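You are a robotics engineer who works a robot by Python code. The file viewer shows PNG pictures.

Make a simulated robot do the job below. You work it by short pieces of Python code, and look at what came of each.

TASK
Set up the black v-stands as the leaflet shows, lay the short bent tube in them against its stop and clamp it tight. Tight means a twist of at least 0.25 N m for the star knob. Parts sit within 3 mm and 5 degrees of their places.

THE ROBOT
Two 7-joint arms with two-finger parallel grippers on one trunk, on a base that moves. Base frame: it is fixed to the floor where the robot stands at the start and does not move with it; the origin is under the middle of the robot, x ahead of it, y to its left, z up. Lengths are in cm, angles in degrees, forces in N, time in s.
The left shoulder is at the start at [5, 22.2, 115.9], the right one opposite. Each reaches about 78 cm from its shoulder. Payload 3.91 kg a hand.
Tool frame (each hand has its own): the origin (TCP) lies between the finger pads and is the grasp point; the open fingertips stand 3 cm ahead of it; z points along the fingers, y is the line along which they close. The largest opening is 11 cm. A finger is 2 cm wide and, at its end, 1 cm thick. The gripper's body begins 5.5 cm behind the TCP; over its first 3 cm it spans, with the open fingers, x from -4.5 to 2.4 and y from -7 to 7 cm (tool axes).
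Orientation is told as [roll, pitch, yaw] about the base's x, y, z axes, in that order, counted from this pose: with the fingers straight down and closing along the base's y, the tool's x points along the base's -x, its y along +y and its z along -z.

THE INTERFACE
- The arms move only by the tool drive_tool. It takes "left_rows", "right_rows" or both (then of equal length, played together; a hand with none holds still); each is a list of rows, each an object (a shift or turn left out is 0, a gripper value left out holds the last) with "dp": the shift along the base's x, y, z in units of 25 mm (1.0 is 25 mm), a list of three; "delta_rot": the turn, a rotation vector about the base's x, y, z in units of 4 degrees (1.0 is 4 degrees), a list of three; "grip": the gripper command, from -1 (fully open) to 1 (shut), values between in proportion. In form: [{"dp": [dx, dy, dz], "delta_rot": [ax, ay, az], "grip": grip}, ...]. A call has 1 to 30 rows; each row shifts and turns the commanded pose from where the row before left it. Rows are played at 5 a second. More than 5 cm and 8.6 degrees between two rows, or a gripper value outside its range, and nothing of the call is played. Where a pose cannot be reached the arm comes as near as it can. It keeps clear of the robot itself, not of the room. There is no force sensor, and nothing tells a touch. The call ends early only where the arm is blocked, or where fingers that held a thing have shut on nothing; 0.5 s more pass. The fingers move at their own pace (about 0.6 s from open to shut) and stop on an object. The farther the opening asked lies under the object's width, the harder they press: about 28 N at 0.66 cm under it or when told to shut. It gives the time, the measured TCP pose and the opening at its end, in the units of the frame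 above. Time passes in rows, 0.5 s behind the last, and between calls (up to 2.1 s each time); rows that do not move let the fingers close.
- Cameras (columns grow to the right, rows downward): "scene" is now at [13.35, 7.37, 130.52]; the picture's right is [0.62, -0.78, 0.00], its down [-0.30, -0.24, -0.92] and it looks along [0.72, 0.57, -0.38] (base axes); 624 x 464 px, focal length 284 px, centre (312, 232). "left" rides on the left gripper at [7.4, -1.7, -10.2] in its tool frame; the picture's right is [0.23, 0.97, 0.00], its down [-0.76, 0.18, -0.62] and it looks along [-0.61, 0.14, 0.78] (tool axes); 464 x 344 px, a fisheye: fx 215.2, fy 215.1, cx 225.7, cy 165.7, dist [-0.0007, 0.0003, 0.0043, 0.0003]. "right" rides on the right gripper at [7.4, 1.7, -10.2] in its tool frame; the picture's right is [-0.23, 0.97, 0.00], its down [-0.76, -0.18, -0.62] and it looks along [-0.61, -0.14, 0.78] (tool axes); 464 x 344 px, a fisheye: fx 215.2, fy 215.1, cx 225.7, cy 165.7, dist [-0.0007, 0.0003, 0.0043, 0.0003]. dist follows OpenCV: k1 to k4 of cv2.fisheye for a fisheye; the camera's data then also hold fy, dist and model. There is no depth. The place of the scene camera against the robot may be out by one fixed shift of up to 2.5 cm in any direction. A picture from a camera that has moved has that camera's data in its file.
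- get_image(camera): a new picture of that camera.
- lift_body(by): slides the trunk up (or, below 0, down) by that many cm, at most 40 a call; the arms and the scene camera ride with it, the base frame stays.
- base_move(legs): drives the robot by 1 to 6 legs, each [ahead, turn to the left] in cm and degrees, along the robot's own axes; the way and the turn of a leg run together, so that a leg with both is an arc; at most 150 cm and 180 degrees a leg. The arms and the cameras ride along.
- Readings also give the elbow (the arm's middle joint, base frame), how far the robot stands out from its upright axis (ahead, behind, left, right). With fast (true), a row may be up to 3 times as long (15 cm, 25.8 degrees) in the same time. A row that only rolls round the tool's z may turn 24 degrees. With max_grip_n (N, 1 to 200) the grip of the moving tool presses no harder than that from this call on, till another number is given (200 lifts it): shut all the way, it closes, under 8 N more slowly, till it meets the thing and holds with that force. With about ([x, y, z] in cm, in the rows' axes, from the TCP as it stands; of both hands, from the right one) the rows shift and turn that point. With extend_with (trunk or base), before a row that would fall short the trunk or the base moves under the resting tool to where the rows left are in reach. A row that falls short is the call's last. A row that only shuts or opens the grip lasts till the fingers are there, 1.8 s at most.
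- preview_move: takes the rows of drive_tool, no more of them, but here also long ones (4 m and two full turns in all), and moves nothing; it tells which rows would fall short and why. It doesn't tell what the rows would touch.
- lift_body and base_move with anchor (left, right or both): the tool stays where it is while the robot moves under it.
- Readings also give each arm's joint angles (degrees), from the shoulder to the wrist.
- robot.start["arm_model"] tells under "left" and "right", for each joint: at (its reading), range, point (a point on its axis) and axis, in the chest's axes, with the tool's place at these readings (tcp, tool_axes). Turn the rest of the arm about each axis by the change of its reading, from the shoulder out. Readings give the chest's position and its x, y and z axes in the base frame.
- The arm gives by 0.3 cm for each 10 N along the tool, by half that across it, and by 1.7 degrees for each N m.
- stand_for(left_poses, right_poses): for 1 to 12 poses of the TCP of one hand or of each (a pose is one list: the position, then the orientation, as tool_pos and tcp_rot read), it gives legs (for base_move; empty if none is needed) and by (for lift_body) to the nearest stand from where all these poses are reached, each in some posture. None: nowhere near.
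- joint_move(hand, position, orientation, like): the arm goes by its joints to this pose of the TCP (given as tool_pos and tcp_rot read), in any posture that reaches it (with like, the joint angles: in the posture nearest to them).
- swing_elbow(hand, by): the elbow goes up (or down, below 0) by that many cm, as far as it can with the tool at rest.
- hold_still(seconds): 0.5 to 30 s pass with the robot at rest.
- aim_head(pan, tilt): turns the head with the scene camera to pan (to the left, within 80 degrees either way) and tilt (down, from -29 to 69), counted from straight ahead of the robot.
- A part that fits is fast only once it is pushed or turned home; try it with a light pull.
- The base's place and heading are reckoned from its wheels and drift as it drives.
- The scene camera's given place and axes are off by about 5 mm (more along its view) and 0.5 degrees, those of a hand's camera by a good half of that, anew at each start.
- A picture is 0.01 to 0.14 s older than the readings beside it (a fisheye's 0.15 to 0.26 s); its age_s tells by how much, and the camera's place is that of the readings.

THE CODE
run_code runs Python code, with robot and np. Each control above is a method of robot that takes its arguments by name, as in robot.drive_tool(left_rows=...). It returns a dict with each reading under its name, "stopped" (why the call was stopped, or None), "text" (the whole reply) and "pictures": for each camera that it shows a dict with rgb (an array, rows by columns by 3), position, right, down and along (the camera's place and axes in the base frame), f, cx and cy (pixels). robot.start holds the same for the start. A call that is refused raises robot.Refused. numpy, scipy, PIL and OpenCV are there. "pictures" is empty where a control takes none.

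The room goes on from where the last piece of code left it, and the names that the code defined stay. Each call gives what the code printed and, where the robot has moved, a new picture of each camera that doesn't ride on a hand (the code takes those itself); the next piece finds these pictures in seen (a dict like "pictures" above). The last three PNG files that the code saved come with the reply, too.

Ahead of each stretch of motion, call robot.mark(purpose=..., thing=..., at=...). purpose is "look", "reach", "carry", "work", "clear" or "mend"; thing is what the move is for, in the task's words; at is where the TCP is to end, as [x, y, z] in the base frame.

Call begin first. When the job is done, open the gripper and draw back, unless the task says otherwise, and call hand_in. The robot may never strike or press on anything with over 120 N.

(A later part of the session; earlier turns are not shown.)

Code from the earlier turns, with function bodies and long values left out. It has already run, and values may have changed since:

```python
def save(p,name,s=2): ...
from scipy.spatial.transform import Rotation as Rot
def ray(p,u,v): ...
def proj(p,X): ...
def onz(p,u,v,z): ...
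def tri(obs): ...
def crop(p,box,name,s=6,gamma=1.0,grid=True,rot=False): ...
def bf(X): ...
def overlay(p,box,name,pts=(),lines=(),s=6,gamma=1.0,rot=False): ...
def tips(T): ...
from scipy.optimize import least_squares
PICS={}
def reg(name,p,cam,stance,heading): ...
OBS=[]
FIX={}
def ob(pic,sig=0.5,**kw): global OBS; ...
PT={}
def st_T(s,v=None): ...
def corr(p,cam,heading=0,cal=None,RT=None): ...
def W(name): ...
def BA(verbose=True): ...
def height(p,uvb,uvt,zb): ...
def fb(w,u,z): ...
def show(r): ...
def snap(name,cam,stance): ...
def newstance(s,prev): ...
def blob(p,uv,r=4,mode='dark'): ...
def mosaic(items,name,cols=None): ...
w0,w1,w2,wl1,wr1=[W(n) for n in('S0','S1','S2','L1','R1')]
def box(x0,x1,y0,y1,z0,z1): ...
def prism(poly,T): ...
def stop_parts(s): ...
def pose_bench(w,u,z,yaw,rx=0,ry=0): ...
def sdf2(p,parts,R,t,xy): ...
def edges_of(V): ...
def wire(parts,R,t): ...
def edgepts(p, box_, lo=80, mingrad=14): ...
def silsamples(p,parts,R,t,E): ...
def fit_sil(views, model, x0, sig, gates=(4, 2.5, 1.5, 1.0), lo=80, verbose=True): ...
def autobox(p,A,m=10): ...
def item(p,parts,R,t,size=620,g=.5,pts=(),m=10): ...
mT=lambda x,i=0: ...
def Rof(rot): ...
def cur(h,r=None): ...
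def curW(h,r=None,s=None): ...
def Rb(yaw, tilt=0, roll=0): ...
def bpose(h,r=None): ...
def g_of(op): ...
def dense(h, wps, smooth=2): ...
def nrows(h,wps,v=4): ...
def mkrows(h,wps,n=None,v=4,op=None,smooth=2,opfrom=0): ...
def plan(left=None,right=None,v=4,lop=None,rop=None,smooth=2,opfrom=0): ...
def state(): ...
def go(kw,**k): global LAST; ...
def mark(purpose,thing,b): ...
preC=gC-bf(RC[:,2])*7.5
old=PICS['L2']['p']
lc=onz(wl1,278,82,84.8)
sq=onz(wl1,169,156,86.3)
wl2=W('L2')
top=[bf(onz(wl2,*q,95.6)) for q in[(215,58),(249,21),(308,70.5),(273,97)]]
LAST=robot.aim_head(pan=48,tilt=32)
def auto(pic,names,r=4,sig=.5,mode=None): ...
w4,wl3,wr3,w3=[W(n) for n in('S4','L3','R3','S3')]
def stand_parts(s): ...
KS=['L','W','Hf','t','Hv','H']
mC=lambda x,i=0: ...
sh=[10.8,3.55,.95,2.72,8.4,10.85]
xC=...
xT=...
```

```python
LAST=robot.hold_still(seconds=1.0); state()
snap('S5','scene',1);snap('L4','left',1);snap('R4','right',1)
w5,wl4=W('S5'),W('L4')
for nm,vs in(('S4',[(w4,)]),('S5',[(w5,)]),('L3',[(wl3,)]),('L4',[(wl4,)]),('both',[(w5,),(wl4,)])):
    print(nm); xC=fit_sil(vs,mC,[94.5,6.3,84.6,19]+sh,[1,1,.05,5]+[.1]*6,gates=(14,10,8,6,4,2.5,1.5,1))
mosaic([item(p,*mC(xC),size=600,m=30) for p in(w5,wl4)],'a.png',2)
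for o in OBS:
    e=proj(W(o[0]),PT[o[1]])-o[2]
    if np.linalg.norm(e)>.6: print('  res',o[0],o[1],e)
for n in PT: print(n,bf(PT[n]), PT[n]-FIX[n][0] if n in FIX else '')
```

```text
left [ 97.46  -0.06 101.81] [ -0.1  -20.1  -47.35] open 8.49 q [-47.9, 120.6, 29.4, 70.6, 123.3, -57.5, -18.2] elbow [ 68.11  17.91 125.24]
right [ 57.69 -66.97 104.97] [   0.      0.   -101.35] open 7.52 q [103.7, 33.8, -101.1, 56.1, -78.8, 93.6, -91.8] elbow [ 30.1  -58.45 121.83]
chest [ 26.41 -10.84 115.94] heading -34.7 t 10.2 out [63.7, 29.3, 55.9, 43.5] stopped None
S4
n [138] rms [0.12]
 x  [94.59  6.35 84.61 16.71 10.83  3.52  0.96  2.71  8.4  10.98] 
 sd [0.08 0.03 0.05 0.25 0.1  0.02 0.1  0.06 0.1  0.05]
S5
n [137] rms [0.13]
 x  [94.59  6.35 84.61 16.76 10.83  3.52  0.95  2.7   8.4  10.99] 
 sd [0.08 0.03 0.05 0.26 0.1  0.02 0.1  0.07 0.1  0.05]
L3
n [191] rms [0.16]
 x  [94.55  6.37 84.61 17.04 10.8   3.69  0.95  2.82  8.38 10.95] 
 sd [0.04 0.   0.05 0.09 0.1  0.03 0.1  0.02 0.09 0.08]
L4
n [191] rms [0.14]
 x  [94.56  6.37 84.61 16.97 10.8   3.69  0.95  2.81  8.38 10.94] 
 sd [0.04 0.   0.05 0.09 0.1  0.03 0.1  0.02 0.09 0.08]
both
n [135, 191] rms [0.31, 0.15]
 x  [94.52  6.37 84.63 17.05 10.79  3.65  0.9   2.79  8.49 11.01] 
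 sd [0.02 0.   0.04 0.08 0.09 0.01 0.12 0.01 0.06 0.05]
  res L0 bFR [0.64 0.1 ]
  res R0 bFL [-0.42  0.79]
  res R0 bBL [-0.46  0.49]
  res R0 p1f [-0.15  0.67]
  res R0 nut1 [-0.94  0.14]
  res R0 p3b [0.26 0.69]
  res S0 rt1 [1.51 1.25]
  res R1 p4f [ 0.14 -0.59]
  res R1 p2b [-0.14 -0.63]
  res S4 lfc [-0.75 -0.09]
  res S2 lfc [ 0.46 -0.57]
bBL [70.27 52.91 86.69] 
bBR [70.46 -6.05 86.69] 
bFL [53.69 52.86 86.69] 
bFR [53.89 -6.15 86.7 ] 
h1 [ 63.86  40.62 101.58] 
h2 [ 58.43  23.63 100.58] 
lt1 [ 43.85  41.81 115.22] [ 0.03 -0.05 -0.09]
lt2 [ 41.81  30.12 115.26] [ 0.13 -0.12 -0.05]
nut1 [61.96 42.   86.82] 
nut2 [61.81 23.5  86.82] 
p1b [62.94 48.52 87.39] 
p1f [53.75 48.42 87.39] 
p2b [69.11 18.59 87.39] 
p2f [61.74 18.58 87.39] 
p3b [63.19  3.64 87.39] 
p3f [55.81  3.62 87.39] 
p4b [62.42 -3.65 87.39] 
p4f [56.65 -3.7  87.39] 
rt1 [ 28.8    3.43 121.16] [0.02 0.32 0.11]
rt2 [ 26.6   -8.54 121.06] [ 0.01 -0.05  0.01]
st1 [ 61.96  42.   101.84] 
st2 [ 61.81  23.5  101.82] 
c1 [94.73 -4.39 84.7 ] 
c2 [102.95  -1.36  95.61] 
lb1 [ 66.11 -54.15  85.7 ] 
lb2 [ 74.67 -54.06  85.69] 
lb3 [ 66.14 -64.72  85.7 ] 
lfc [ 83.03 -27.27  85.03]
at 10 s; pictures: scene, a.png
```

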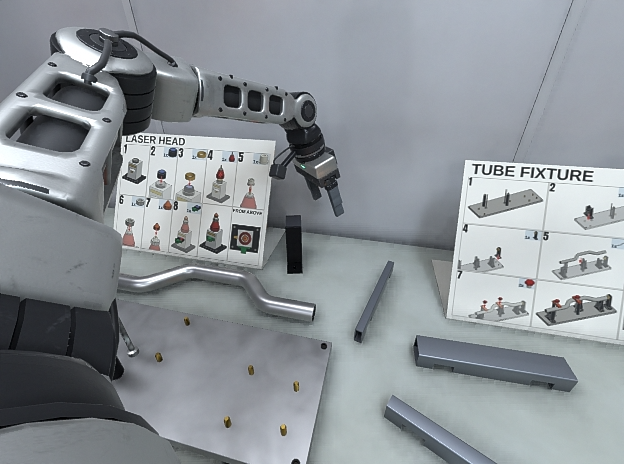

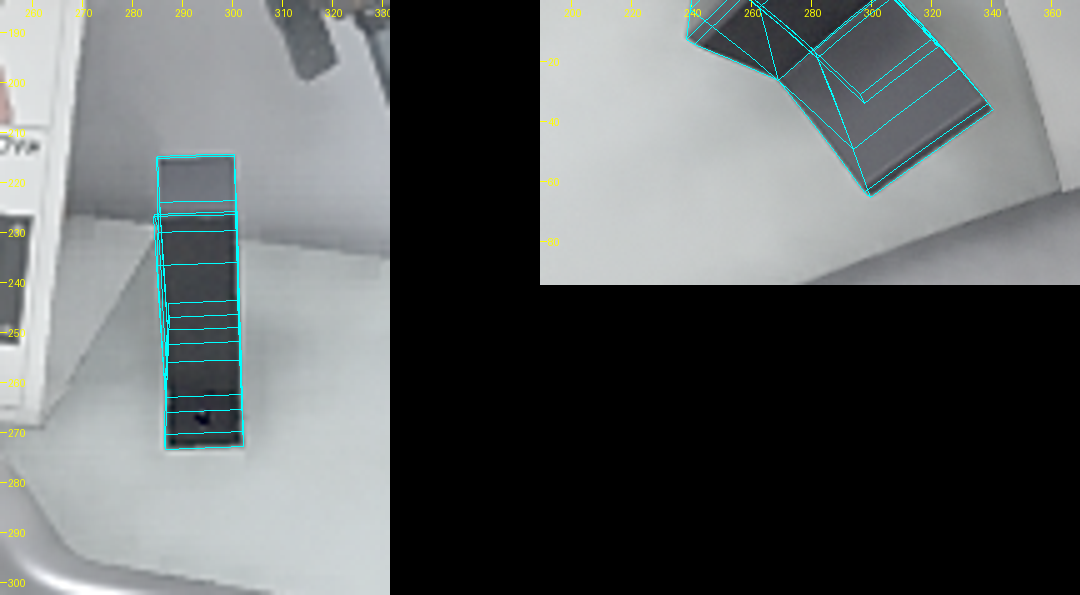

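```python
wr4=W('R4')
xT=fit_sil([(wr4,lambda x,y:y<115)],mT,np.r_[58.4,-68.2,85,xT[3:]],[1,1,.05,5]+[.3]*7,gates=(6,4,2.5,1.5,1))
_,Rt,tt=mT(xT); gT=bf(tt+Rt@[0,xT[10],11.5]); print(gT)
gC=np.array([94.5,6.4,94.8]); RC=Rb(-73)
kw=plan(left=[(gC+[0,0,6.5],RC)],right=[(gT+[0,0,6.5],Rb(xT[3]-90)),(gT,None)],lop=8,v=2.5,smooth=1)
print(robot.preview_move(**kw)['text'])
mark('reach','black v-stand (long foot) and stop',gC)
go(kw)
snap('L5','left',1);snap('R5','right',1);snap('S6','scene',1)
overlay(W('L5'),(100,0,400,220),'b.png',lines=wire(*mC(xC)),s=4,gamma=.6)
overlay(W('R5'),(100,30,380,240),'c.png',lines=wire(*mT(xT)),s=4,gamma=.6)
```

```text
n [156] rms [0.1]
 x  [ 58.46 -68.06  85.   -11.19   7.45   3.41   1.22   1.88  13.19   1.85
   0.61] 
 sd [0.01 0.04 0.05 0.16 0.06 0.08 0.23 0.03 0.27 0.3  0.17]
[ 58.58 -67.46  96.5 ]
every row is in reach
left [ 94.83   6.37 101.09] [  0.     0.1  -73.25] open 7.98 q [-49.6, 122.3, 28.1, 63.6, 120.3, -77.6, -47.5] elbow [ 68.53  17.1  125.73]
right [ 58.67 -67.35  96.06] [   0.      0.   -101.35] open 7.52 q [94.5, 32.6, -102.1, 54.0, -81.4, 84.5, -92.7] elbow [ 31.21 -58.88 117.49]
chest [ 26.42 -10.86 115.94] heading -34.7 t 12.1 out [64.7, 29.3, 58.8, 42.9] stopped None
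["left joints allow a turn about the tool's z of: [120.0, -230.0]", "right joints allow a turn about the tool's z of: [270.0, -80.0]"]
at 12 s; pictures: scene, b.png, c.png
```

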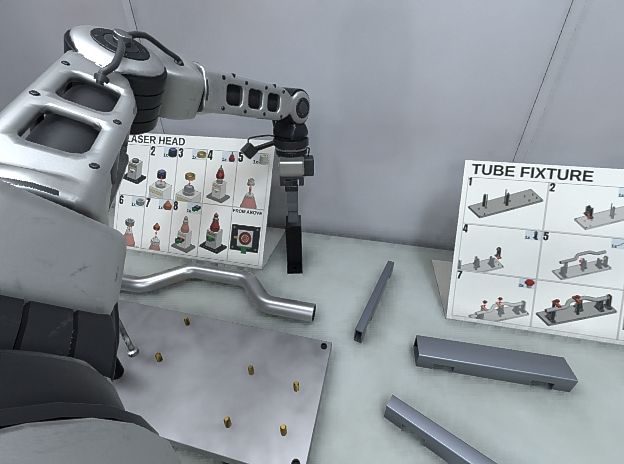

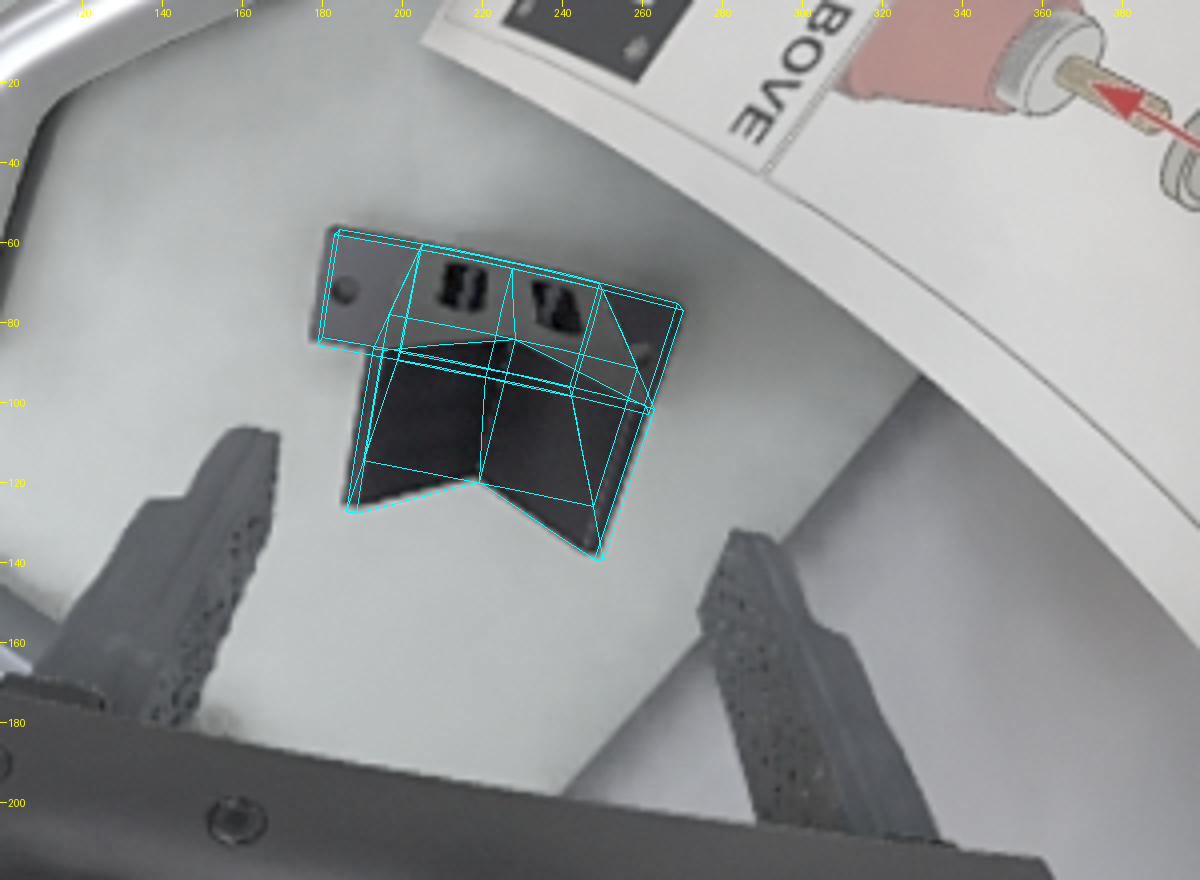

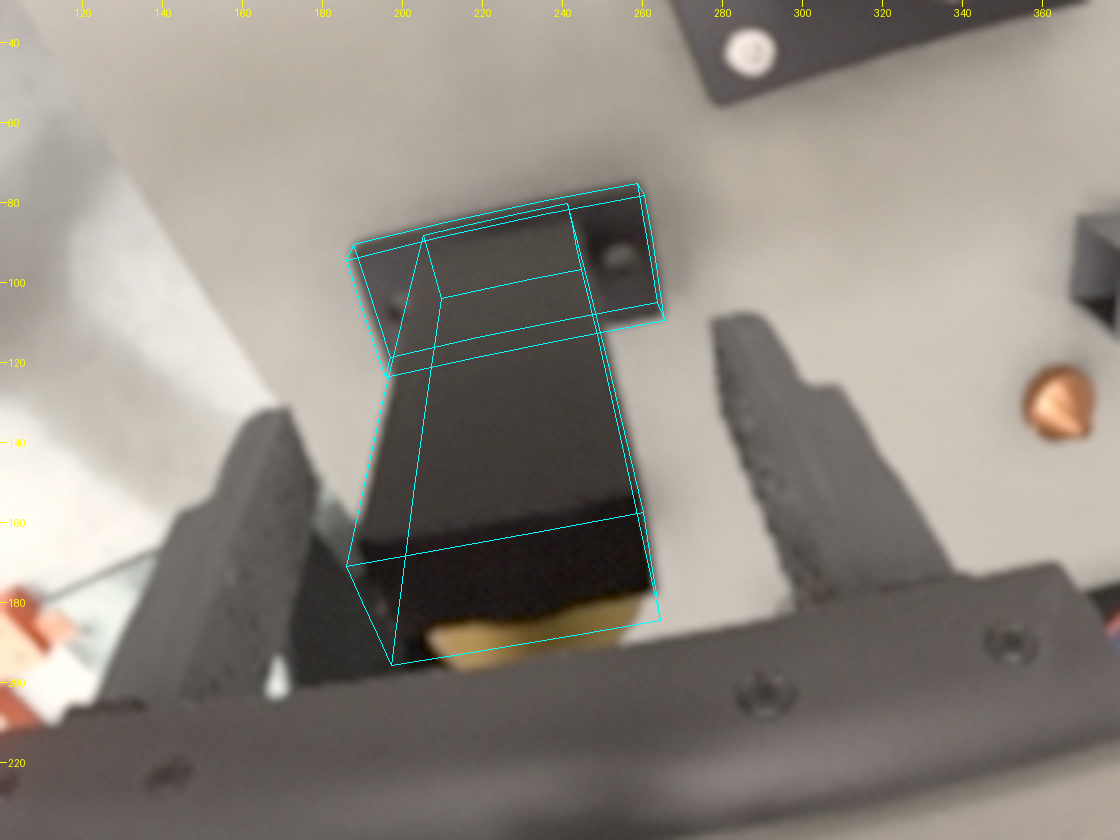

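```python
wl5,wr5=W('L5'),W('R5')
xC=fit_sil([(wl5,),(wl4,)],mC,xC,[1,1,.3,5]+[.2]*6)
xT=fit_sil([(wr4,lambda x,y:y<115),(wr5,lambda x,y:y<165)],mT,np.r_[xT[:8],12.75,1.76,.42],[1,1,.3,5]+[.2]*7)
_,Rt,tt=mT(xT); gT=bf(tt+Rt@[0,xT[10],11.2]); print('gT',gT)
gC=np.r_[xC[:2],94.8]
kw=plan(left=[(gC,Rb(xC[3]-90))],right=[(gT,None)],v=2.2)
for h in kw: kw[h].append({'grip':1})
go(kw)
snap('L6','left',1);snap('R6','right',1)
assert 5<LAST['left_opening']<5.8 and 3.3<LAST['right_opening']<4.3
mark('carry','black v-stand (long foot) and stop',[76,12,117])
l0=bpose('left')[0]; r0=bpose('right')[0]
kw=plan(left=[(l0+[-.5,-.3,7],None),([76,12,117],Rb(-65))],right=[(r0+[0,0,8],None),([46,-54,116],Rb(-130))])
print(robot.preview_move(**kw)['text'])
go(kw)
snap('L7','left',1);snap('R7','right',1);snap('S7','scene',1)
mosaic([(PICS[n]['p'],(140,40,320,220),3,.6) for n in('L6','L7','R6','R7')],'a.png',2)
```

```text
n [304, 189] rms [0.28, 0.39]
 x  [94.41  6.36 84.16 16.82 11.2   3.63  1.25  2.79  8.87 11.65] 
 sd [0.01 0.   0.04 0.07 0.02 0.01 0.05 0.01 0.04 0.04]
n [156, 248] rms [0.15, 0.14]
 x  [ 58.38 -68.37  83.96 -11.11   7.72   3.58   1.21   1.98  13.29   1.83
   0.59] 
 sd [0.01 0.03 0.09 0.09 0.03 0.03 0.08 0.01 0.12 0.21 0.1 ]
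gT [ 58.5  -67.78  95.16]
left [94.39  6.57 94.97] [  0.     0.1  -73.05] open 5.62 q [-56.8, 120.9, 28.2, 65.6, 120.0, -69.3, -46.7] elbow [ 69.19  17.04 123.18]
right [ 58.49 -67.95  95.02] [   0.      0.   -101.35] open 4.0 q [93.4, 32.4, -102.1, 52.7, -81.6, 83.6, -93.8] elbow [ 31.32 -58.57 116.97]
chest [ 26.42 -10.85 115.94] heading -34.7 t 14.2 out [64.9, 29.3, 58.7, 42.8] stopped None
["left joints allow a turn about the tool's z of: [120.0, -230.0]", "right joints allow a turn about the tool's z of: [270.0, -70.0]"]
every row is in reach
left [ 75.83  12.12 116.98] [ -0.1    0.2  -65.25] open 5.62 q [35.5, 106.1, -7.1, 104.3, 111.7, -114.2, -17.7] elbow [ 56.7   30.1  123.64]
right [ 45.68 -53.91 116.12] [   0.1     0.   -130.05] open 4.0 q [124.1, 52.9, -97.2, 101.4, -65.6, 105.4, -34.1] elbow [ 18.66 -59.69 126.46]
chest [ 26.67 -10.67 115.89] heading -34.7 t 17.3 out [46.1, 29.3, 57.1, 51.2] stopped None
["left joints allow a turn about the tool's z of: [150.0, -210.0]", "right joints allow a turn about the tool's z of: [220.0, -140.0]"]
at 17 s; pictures: scene, a.png
```

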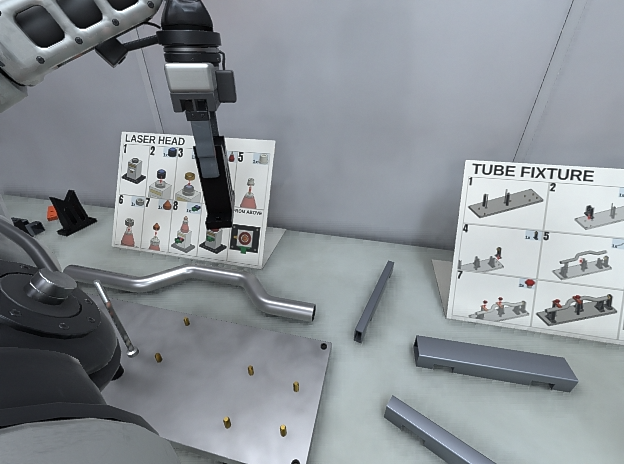

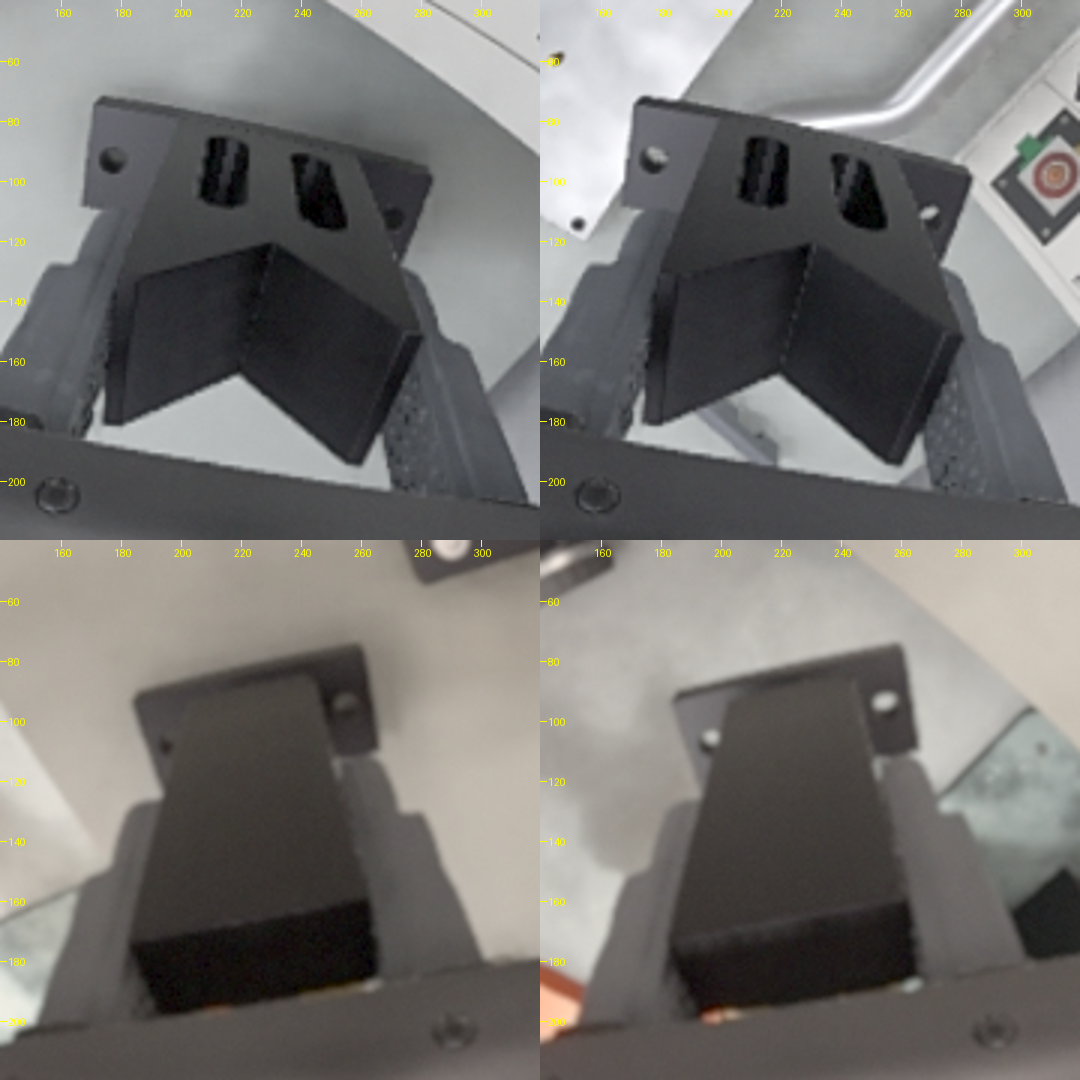

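```python
r=robot.get_image(camera='right'); print(r.keys()); print(r['text'])
save(PICS['R7']['p'],'a.png'); save(PICS['L7']['p'],'b.png')
for n in PICS:
    d=PICS[n]
    if d['cam']!='scene' and 'r' in d:
        p,M=cur(d['cam'],d['r']); q=d['p']; print(n,M.T@(q['position']-p),np.round(M.T@q['along'],4)*100,np.round(M.T@q['right'],4)*100)
```

```text
dict_keys(['stopped', 'text', 'taken', 'pictures'])
taken
L1 [  7.31  -1.72 -10.1 ] [-60.63  14.01  78.28] [22.44 97.45 -0.05]
R1 [  7.44   1.72 -10.39] [-60.74 -14.33  78.16] [-22.93  97.34   0.02]
L2 [  7.45  -1.78 -10.1 ] [-60.77  14.2   78.14] [22.65 97.4  -0.09]
R2 [  7.24   1.6  -10.26] [-60.9  -13.9   78.09] [-22.66  97.39  -0.33]
L3 [  7.44  -1.77 -10.09] [-60.76  14.21  78.15] [22.67 97.4  -0.09]
R3 [  7.37   1.56 -10.23] [-60.83 -13.97  78.14] [-22.45  97.44  -0.06]
L4 [  7.43  -1.77 -10.09] [-60.77  14.2   78.15] [22.66 97.4  -0.08]
R4 [  7.36   1.56 -10.24] [-60.81 -13.97  78.15] [-22.45  97.45  -0.05]
L5 [  7.37  -1.84 -10.19] [-60.68  14.21  78.2 ] [22.82 97.37  0.01]
R5 [  7.1    1.48 -10.25] [-60.96 -13.85  78.05] [-22.39  97.46  -0.19]
L6 [  7.31  -1.68 -10.08] [-60.7   14.17  78.2 ] [22.55 97.42 -0.14]
R6 [  7.41   1.63 -10.39] [-60.96 -14.05  78.01] [-22.52  97.43  -0.06]
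L7 [  7.34  -1.65 -10.16] [-60.77  14.23  78.12] [22.75 97.38 -0.04]
R7 [  7.2    1.59 -10.33] [-60.78 -14.04  78.16] [-22.4   97.47   0.08]
at 17 s; pictures: a.png, b.png
```

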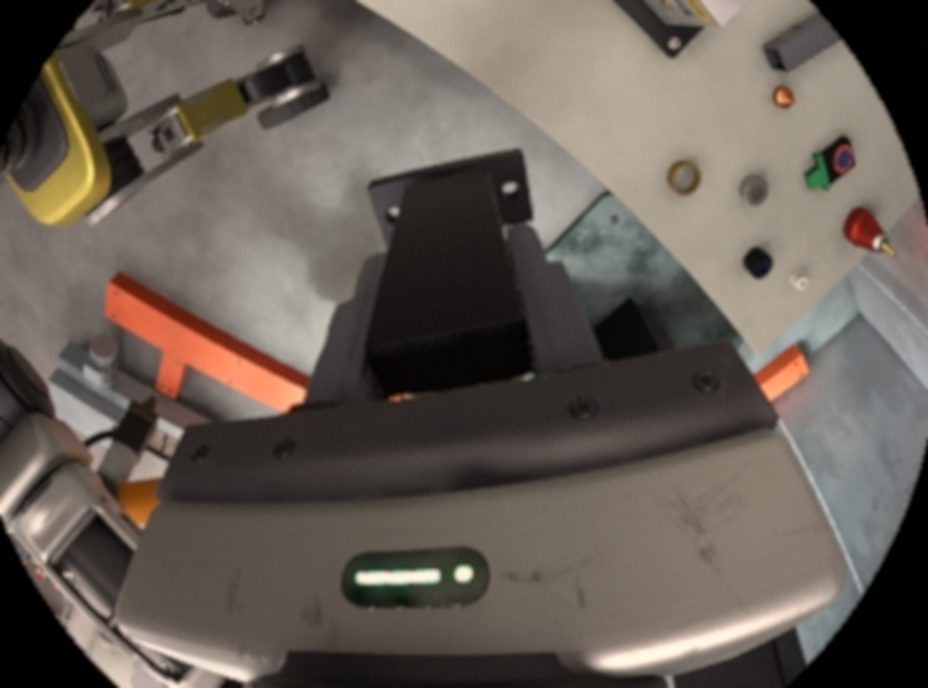

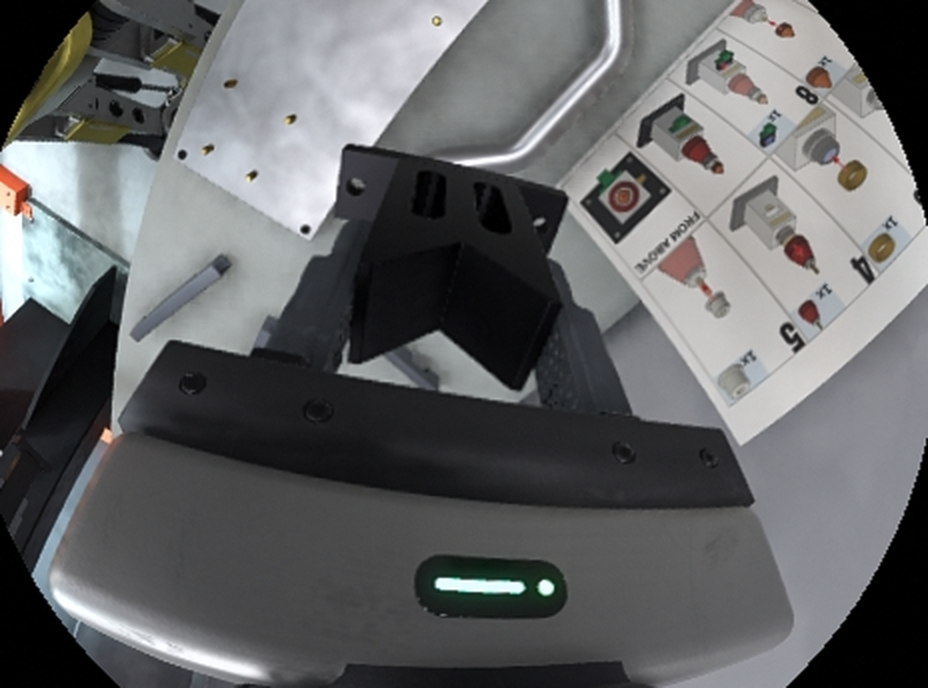

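```python
wr7=W('R7'); c=st_T(1)[0]@LAST['chest position']+st_T(1)[1]; Rh=Rot.from_euler('z',-24.25,degrees=True).as_matrix()
for n,q,z in[('caster',(163,47),5),('caster',(135,62),5),('wheel',(45,108),10),('cowl',(30,112),35),('orange',(60,137),8)]:
    X=onz(wr7,*q,z); print(n,Rh.T@(X-c*[1,1,0]),bf(X))
auto('L7',['bBR','p4f','p4b','p3f','p3b','p2b']); ob('L7',bFR=blob(PICS['L7']['p'],(91,77),3))
ob('R5',lb3=blob(PICS['R5']['p'],(287,42),9,'bright'),sig=1)
mark('carry','black v-stand (long foot)',[58.3,48.5,97.5])
LAST=robot.base_move(legs=[[0,-45],[-56,0],[0,45]]); newstance(2,1); CS=2; state()
LAST=robot.aim_head(pan=38,tilt=42); state()
save(snap('S8','scene',2),'a.png');save(snap('L8','left',2),'b.png');save(snap('R8','right',2),'c.png')
```

```text
caster [  6.14 -19.57   5.  ] [ 20.6  -30.26   5.  ]
caster [-13.05 -20.53   5.  ] [  4.26 -20.14   5.  ]
wheel [-94.37 -13.58  10.  ] [-58.68  31.82  10.  ]
cowl [-79.91 -10.07  35.  ] [-44.79  26.48  35.  ]
orange [-100.54  -39.76    8.  ] [-78.64  13.79   8.  ]
L7 bBR [152.67 114.63] [-0.3   0.04]
L7 p4f [103.79  73.99] [ 0.5  -0.61]
L7 p4b [125.84  87.09] [ 0.55 -0.66]
L7 p3f [114.84  41.4 ] [ 0.4  -0.51]
L7 p3b [145.31  58.94] [ 0.77 -0.8 ]
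L7 p2b [218.    10.09] [ 0.57 -1.13]
left [ 66.25  65.87 116.93] [  0.    -0.1  -66.35] open 5.62 q [36.1, 106.0, -7.5, 104.4, 111.6, -114.2, -17.7] elbow [ 47.63  84.34 123.56]
right [ 34.73   0.55 115.99] [   0.      0.1  -131.15] open 4.0 q [124.0, 53.0, -97.0, 101.4, -65.6, 105.4, -34.1] elbow [  7.62  -4.73 126.47]
chest [ 16.64  43.98 115.99] heading -35.8 t 25.2 out [46.2, 29.3, 57.1, 51.3] stopped None
left [ 66.41  65.86 116.89] [  0.    -0.1  -66.35] open 5.62 q [35.2, 105.9, -6.7, 104.2, 111.6, -114.2, -17.6] elbow [ 47.69  84.36 123.66]
right [ 34.74   0.56 116.  ] [   0.      0.   -131.05] open 4.0 q [124.0, 53.0, -97.0, 101.4, -65.6, 105.4, -34.1] elbow [  7.62  -4.73 126.47]
chest [ 16.64  43.98 115.99] heading -35.8 t 26.3 out [46.1, 29.3, 57.2, 51.3] stopped None
at 26 s; pictures: scene, a.png, b.png, c.png
```

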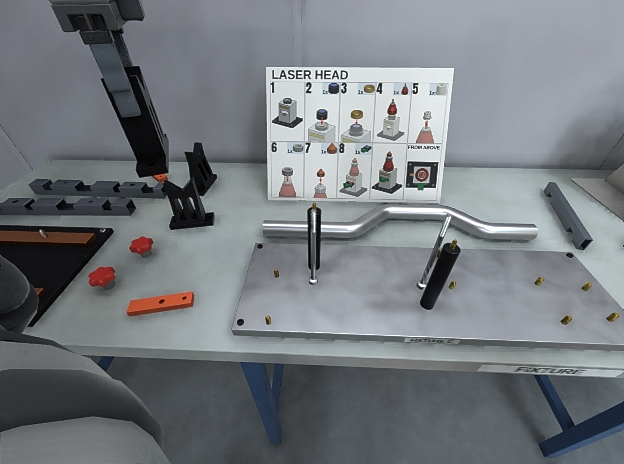

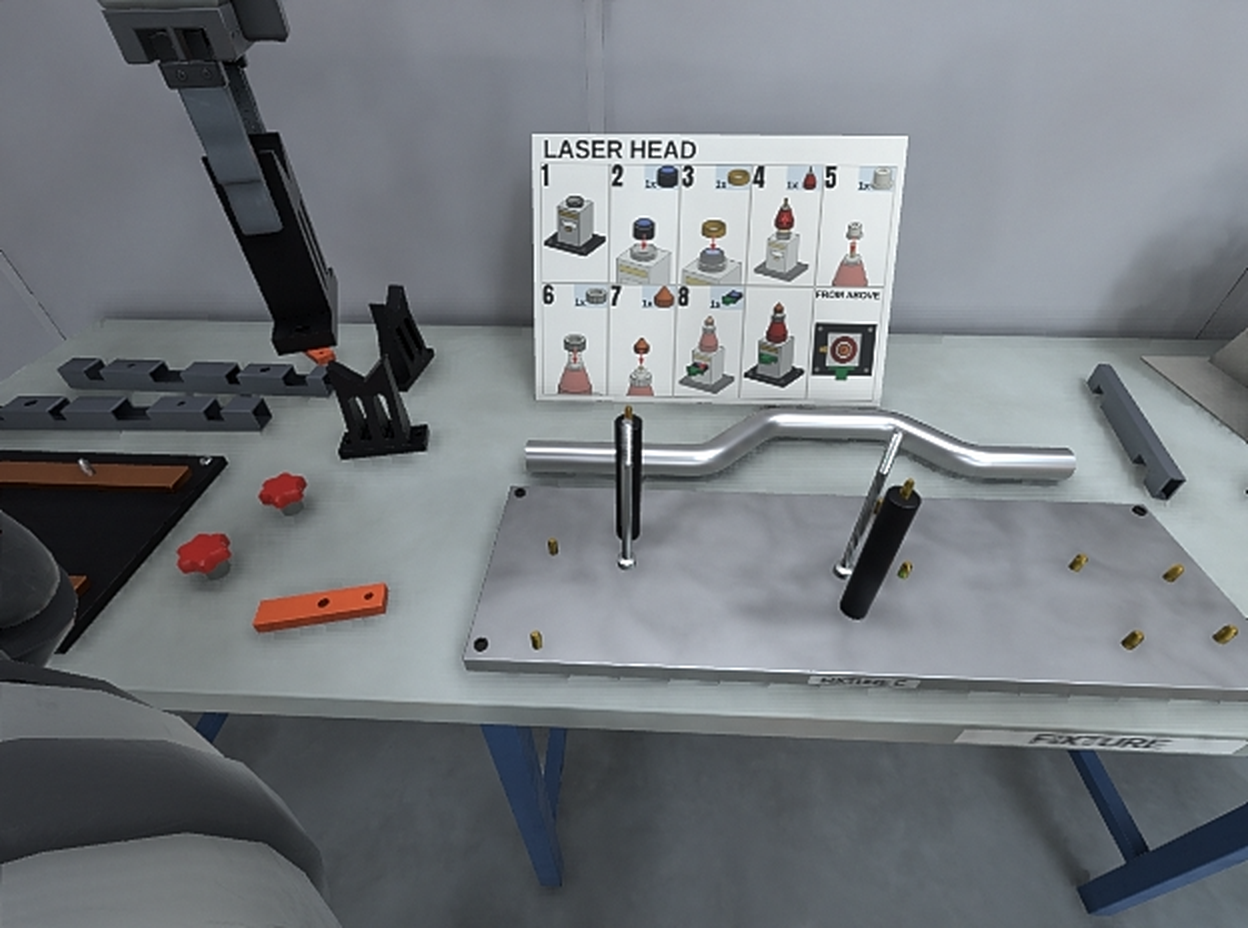

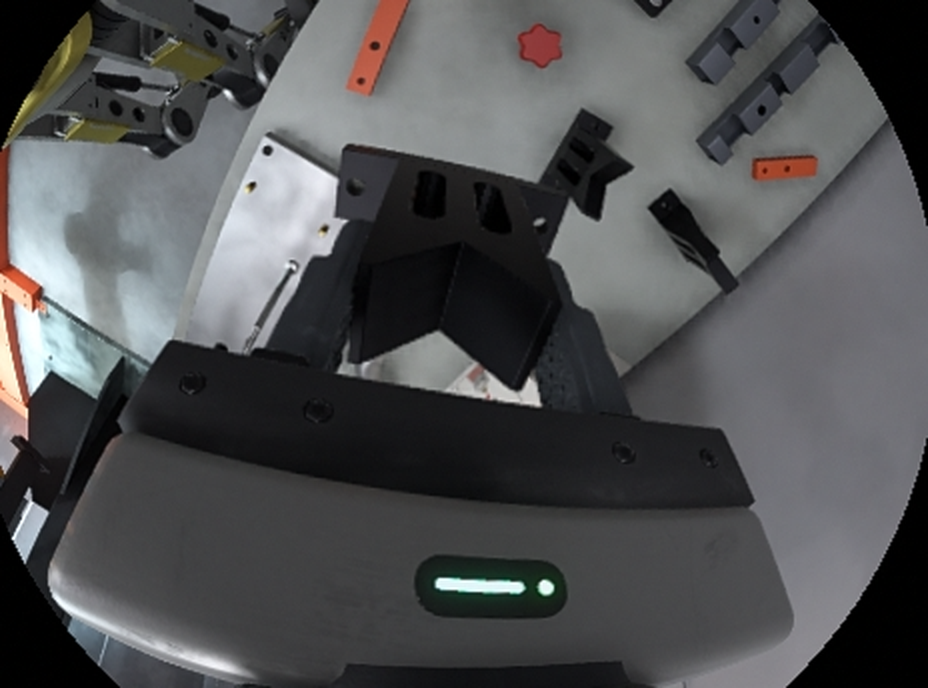

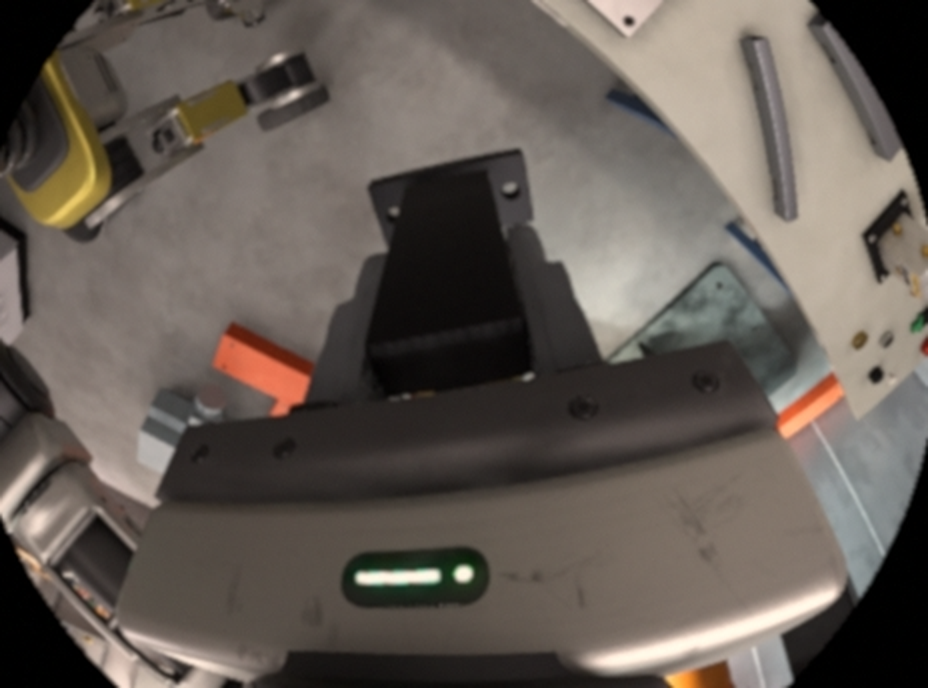

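```python
S8,L8=PICS['S8']['p'],PICS['L8']['p']
def man(pic,r=5,sig=.5,**kw):
    p=PICS[pic]['p']
    for n,q in kw.items():
        m='brass' if n[0]=='p' else 'bright' if n[:2]=='lb' else 'dark'
        b=blob(p,q,r,m); ob(pic,sig=sig,**{n:b}); print(n,b,end='; ')
    print()
man('S8',r=6,bFL=(240,322),bBL=(259.5,246),bBR=(569.5,255),p1f=(268,320),p1b=(276,273),p3f=(566,319.5),p3b=(539,281),p4b=(586.5,286),p4f=(612,317))
man('S8',r=5,p2f=(452.5,285))
man('L8',r=5,bFL=(133.5,75),p1f=(125,94),p1b=(161.5,115.5))
man('R8',r=5,bFR=(314,10))
# the scene shift is one fixed shift of up to 2.5 cm: loosen that prior
import inspect
BA()
for n in ['bFL','bBL','bFR','bBR','p1f','p1b','p2f','p2b','p3f','p3b','p4f','p4b','lfc','c1']: print(n,bf(PT[n]))
crop(S8,(90,55,200,190),'a.png',7,gamma=.45)
crop(L8,(160,60,300,200),'b.png',8,gamma=.45)
crop(S8,(290,195,470,320),'c.png',7,gamma=.7)
```

```text
bFL [239.95 321.82]; bBL [259.37 245.88]; bBR [569.28 254.92]; p1f [267.74 319.89]; p1b [276.08 273.11]; p3f [565.7  319.75]; p3b [538.43 280.95]; p4b [586.05 286.5 ]; p4f [611.75 316.9 ]; 
p2f [451.64 284.73]; 
bFL [133.35  74.86]; p1f [125.38  92.73]; p1b [161.75 114.06]; 
bFR [314.03  10.16]; 
cost 30.96366414205437 {'scene': array([ 0.2 , -0.55, -1.04,  0.3 , -0.21, -0.15,  0.59, -0.31, -2.07]), 'left': array([ 0.08,  0.23,  0.05, -0.08, -0.01, -0.05]), 'right': array([-0.11,  0.13, -0.09,  0.02,  0.34, -0.04])} {0: array([0., 0., 0.]), 1: array([-0.06,  0.12, -0.34]), 2: array([ 0.99, -0.12, -0.23])}
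bFL [53.79 52.79 86.61]
bBL [70.36 52.86 86.61]
bFR [53.96 -6.32 86.61]
bBR [70.61 -6.26 86.6 ]
p1f [53.99 48.51 87.15]
p1b [63.16 48.55 87.15]
p2f [61.98 18.55 87.15]
p2b [69.38 18.53 87.15]
p3f [56.01  3.51 87.16]
p3b [63.43  3.54 87.15]
p4f [56.84 -3.84 87.15]
p4b [62.63 -3.81 87.15]
lfc [ 83.22 -27.61  84.9 ]
c1 [95.04 -4.65 84.48]
at 26 s; pictures: a.png, b.png, c.png
```

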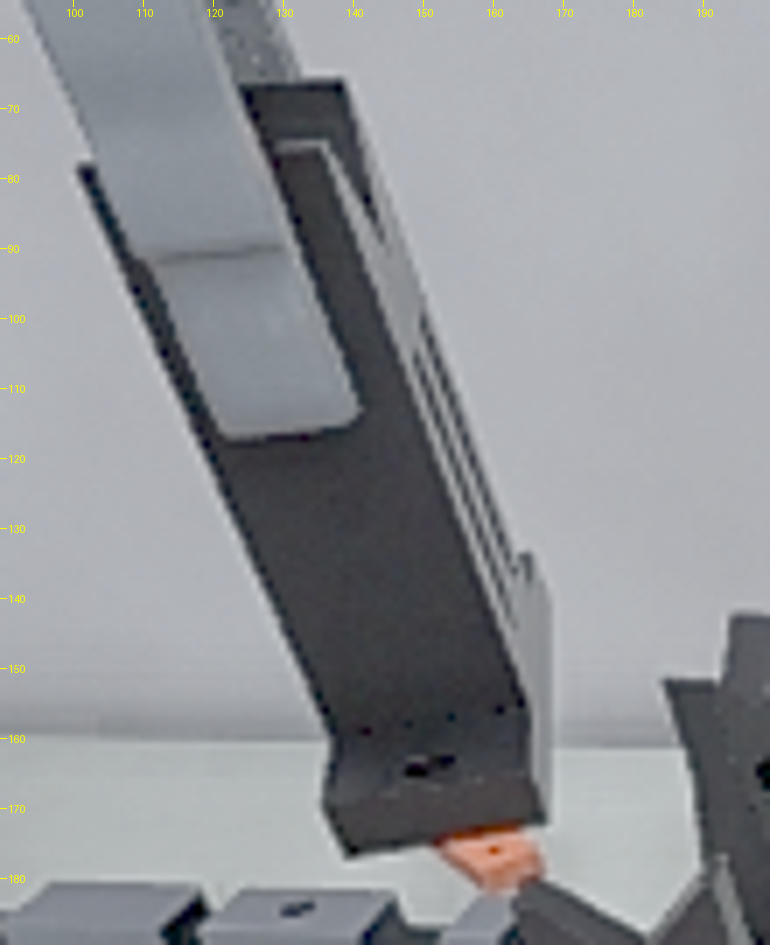

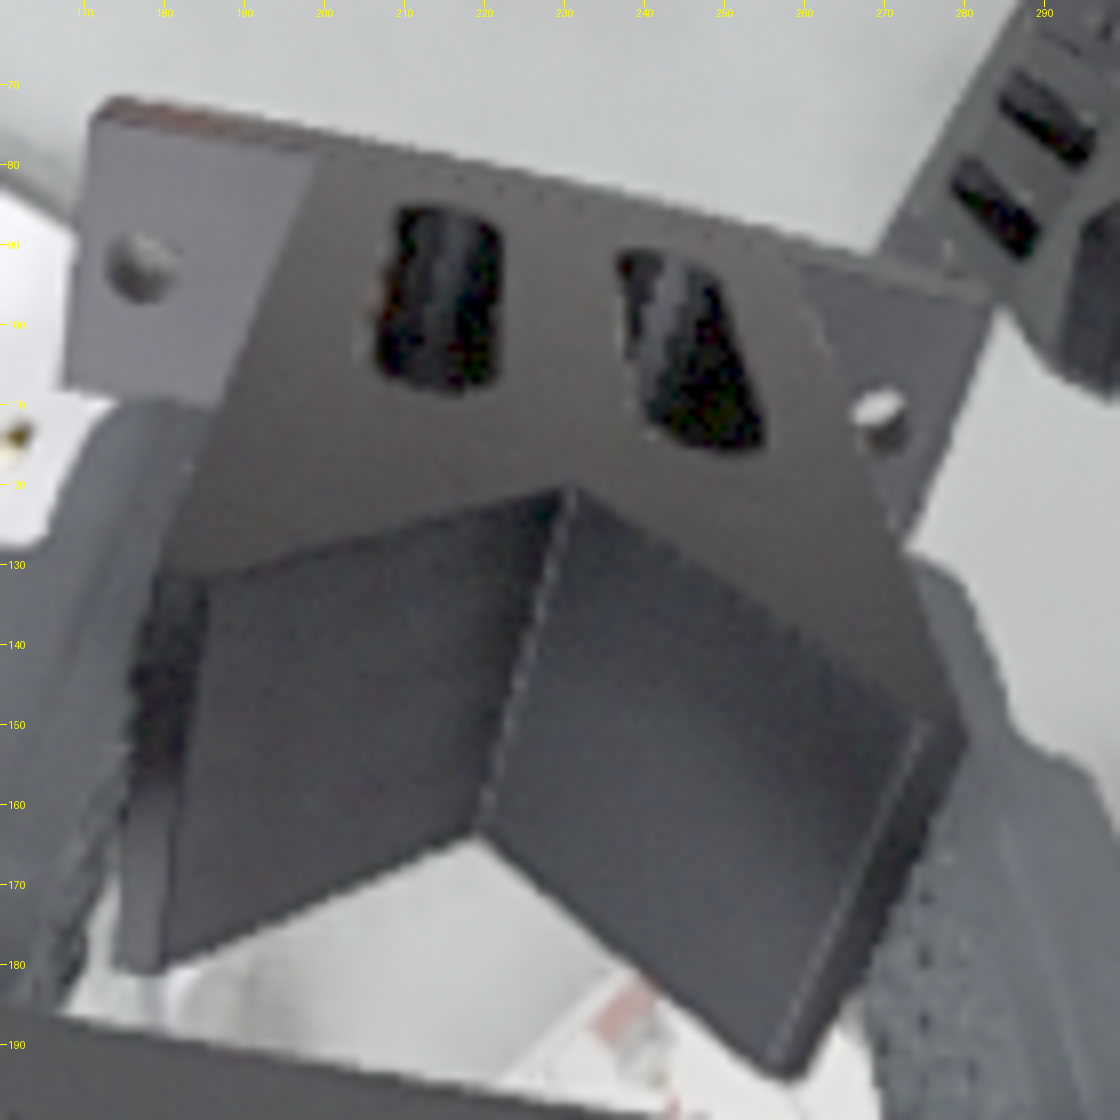

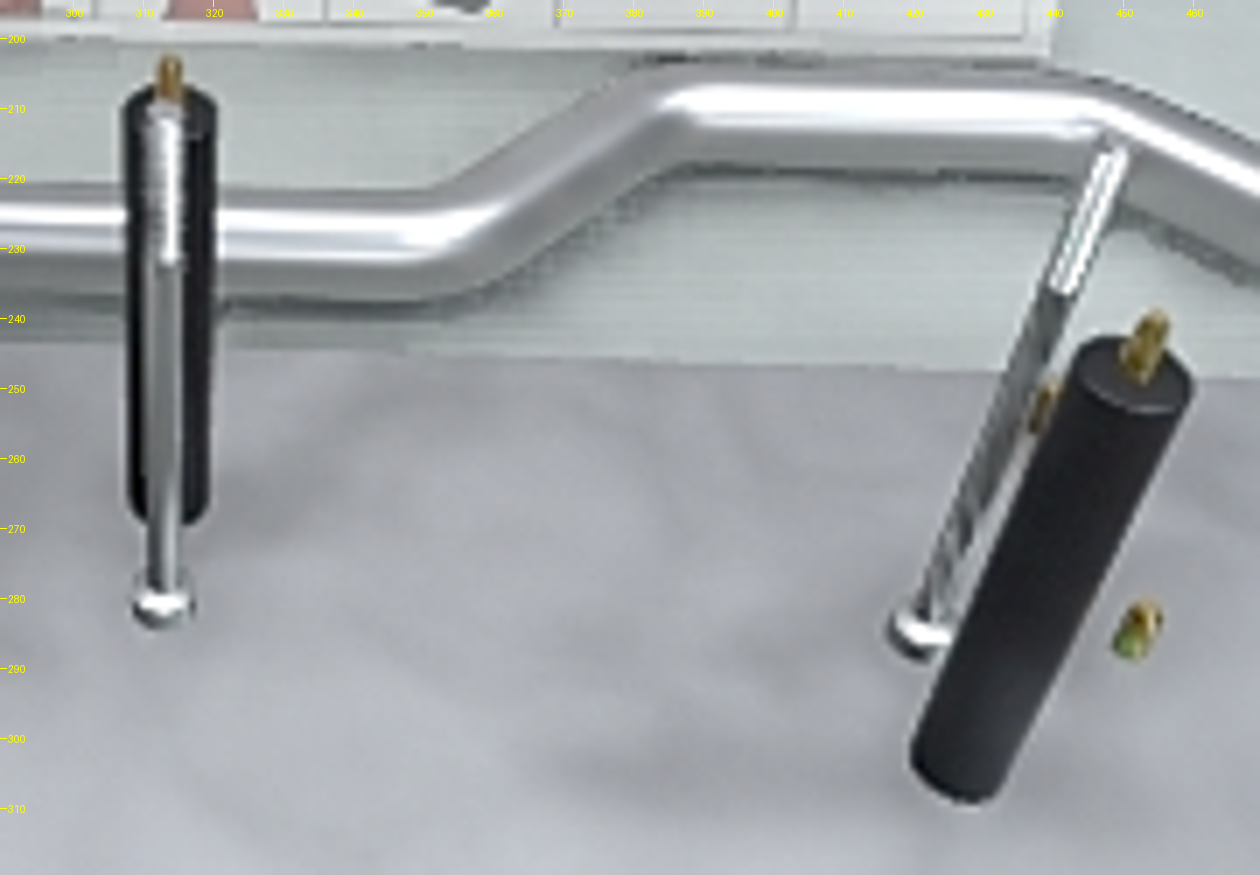

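```python
ob('S8',nut1=(312.4,281),h1=(313.7,203),h2=(454.7,240.3),st2=(448.7,215.7),st1=(313,210.5),nut2=(420.8,285),sig=.7)
# stand C model points (x along foot = tool +y ; y_model = towards the camera side)
def ptsC(s):
    L,Wd,Hf,t,Hv,H,hs=s; a=L/2;b=Wd/2
    return dict(ftn0=(-a,b,Hf),fbn0=(-a,b,0),ftf0=(-a,-b,Hf),fbf0=(-a,-b,0),ftn1=(a,b,Hf),h0=(-hs/2,0,Hf),h1=(hs/2,0,Hf),vn=(0,b,Hv),vf=(0,-b,Hv),tn0=(-t,b,H),tn1=(t,b,H),tf0=(-t,-b,H),tf1=(t,-b,H))
oL=dict(ftn0=(171,74.5),fbn0=(173,71.3),ftf0=(167.25,107.75),ftn1=(284.1,98),h0=(177.1,92.9),h1=(269.4,112.1),vn=(230.9,119.9),vf=(219.1,163.9),tn0=(179.1,130.75),tn1=(280.75,151.1),tf0=(173.25,180.5),tf1=(259.5,195.25))
oS=dict(fbn0=(138.8,177.4),fbf0=(167.6,172.1),ftn0=(135.5,169.5),tn0=(100.5,77.8),tf0=(135.9,75.9),tf1=(138.6,65.6))
wl8,w8=W('L8'),W('S8')
def f(x):
    P=ptsC(x[:7]); R,t=pose_bench(*x[7:13]); r=[proj(wl8,R@P[k]+t)-v for k,v in oL.items()]+[proj(w8,R@P[k]+t+x[13:16])-v for k,v in oS.items()]
    return np.r_[np.ravel(r)/.4,(x[6]-9.2)/.02,(x[3]-2.8)/.03,x[13:16]/.5]
s=least_squares(f,[11.2,3.6,1.2,2.8,8.8,11.4,9.2,67,66,106,23.6,0,0,0,0,0]); print(s.x,s.cost); shC=s.x[:7]
R,t=pose_bench(*s.x[7:13]); p,M=curW('left'); inC=(M.T@R,M.T@(t-p)); print(inC,bpose('left'))
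def tcp_for(inh,w,u,z,yaw):
    R,t=pose_bench(w,u,z,yaw); M=R@inh[0].T; return bf(t-M@inh[1]),M
c=(bf(PT['p1f'])+bf(PT['p1b']))/2
b,M=tcp_for(inC,c[0],c[1]-.3,96,0.2); print(b)
kw=plan(left=[(b+[1,3,3],M),(b,M)]); go(kw)
snap('L9','left',2);snap('S9','scene',2)
overlay(W('L9'),(80,0,400,220),'a.png',pts=[PT[n] for n in('p1f','p1b','bFL','bBL','nut1','st1','h1')],s=4,gamma=.7)
```

```text
[ 10.93   3.55   1.07   2.79   8.47  10.92   9.2   67.43  65.05 106.76
  23.78   0.1    0.21   0.43   0.15  -0.21] 11.85837053305427
(array([[ 0.,  1., -0.],
       [ 1., -0.,  0.],
       [ 0., -0., -1.]]), array([-0.27,  0.01, 10.14])) (array([ 67.3 ,  65.32, 116.89]), array([  0.  ,  -0.1 , -66.33]))
[ 58.53  48.54 106.13]
left [ 58.24  48.7  106.05] [ -0.1   -0.1  -89.93] open 5.62 q [-9.3, 121.0, 19.0, 132.6, 118.1, -75.1, -7.5] elbow [ 52.86  76.67 131.08]
right [ 35.64  -0.01 115.99] [   0.      0.1  -131.03] open 4.0 q [123.9, 53.0, -97.1, 101.5, -65.7, 105.3, -34.1] elbow [  8.48  -5.37 126.49]
chest [ 17.38  43.34 116.02] heading -35.7 t 28.3 out [46.1, 29.3, 54.8, 51.3] stopped None
["left joints allow a turn about the tool's z of: [170.0, -190.0]"]
at 28 s; pictures: scene, a.png
```

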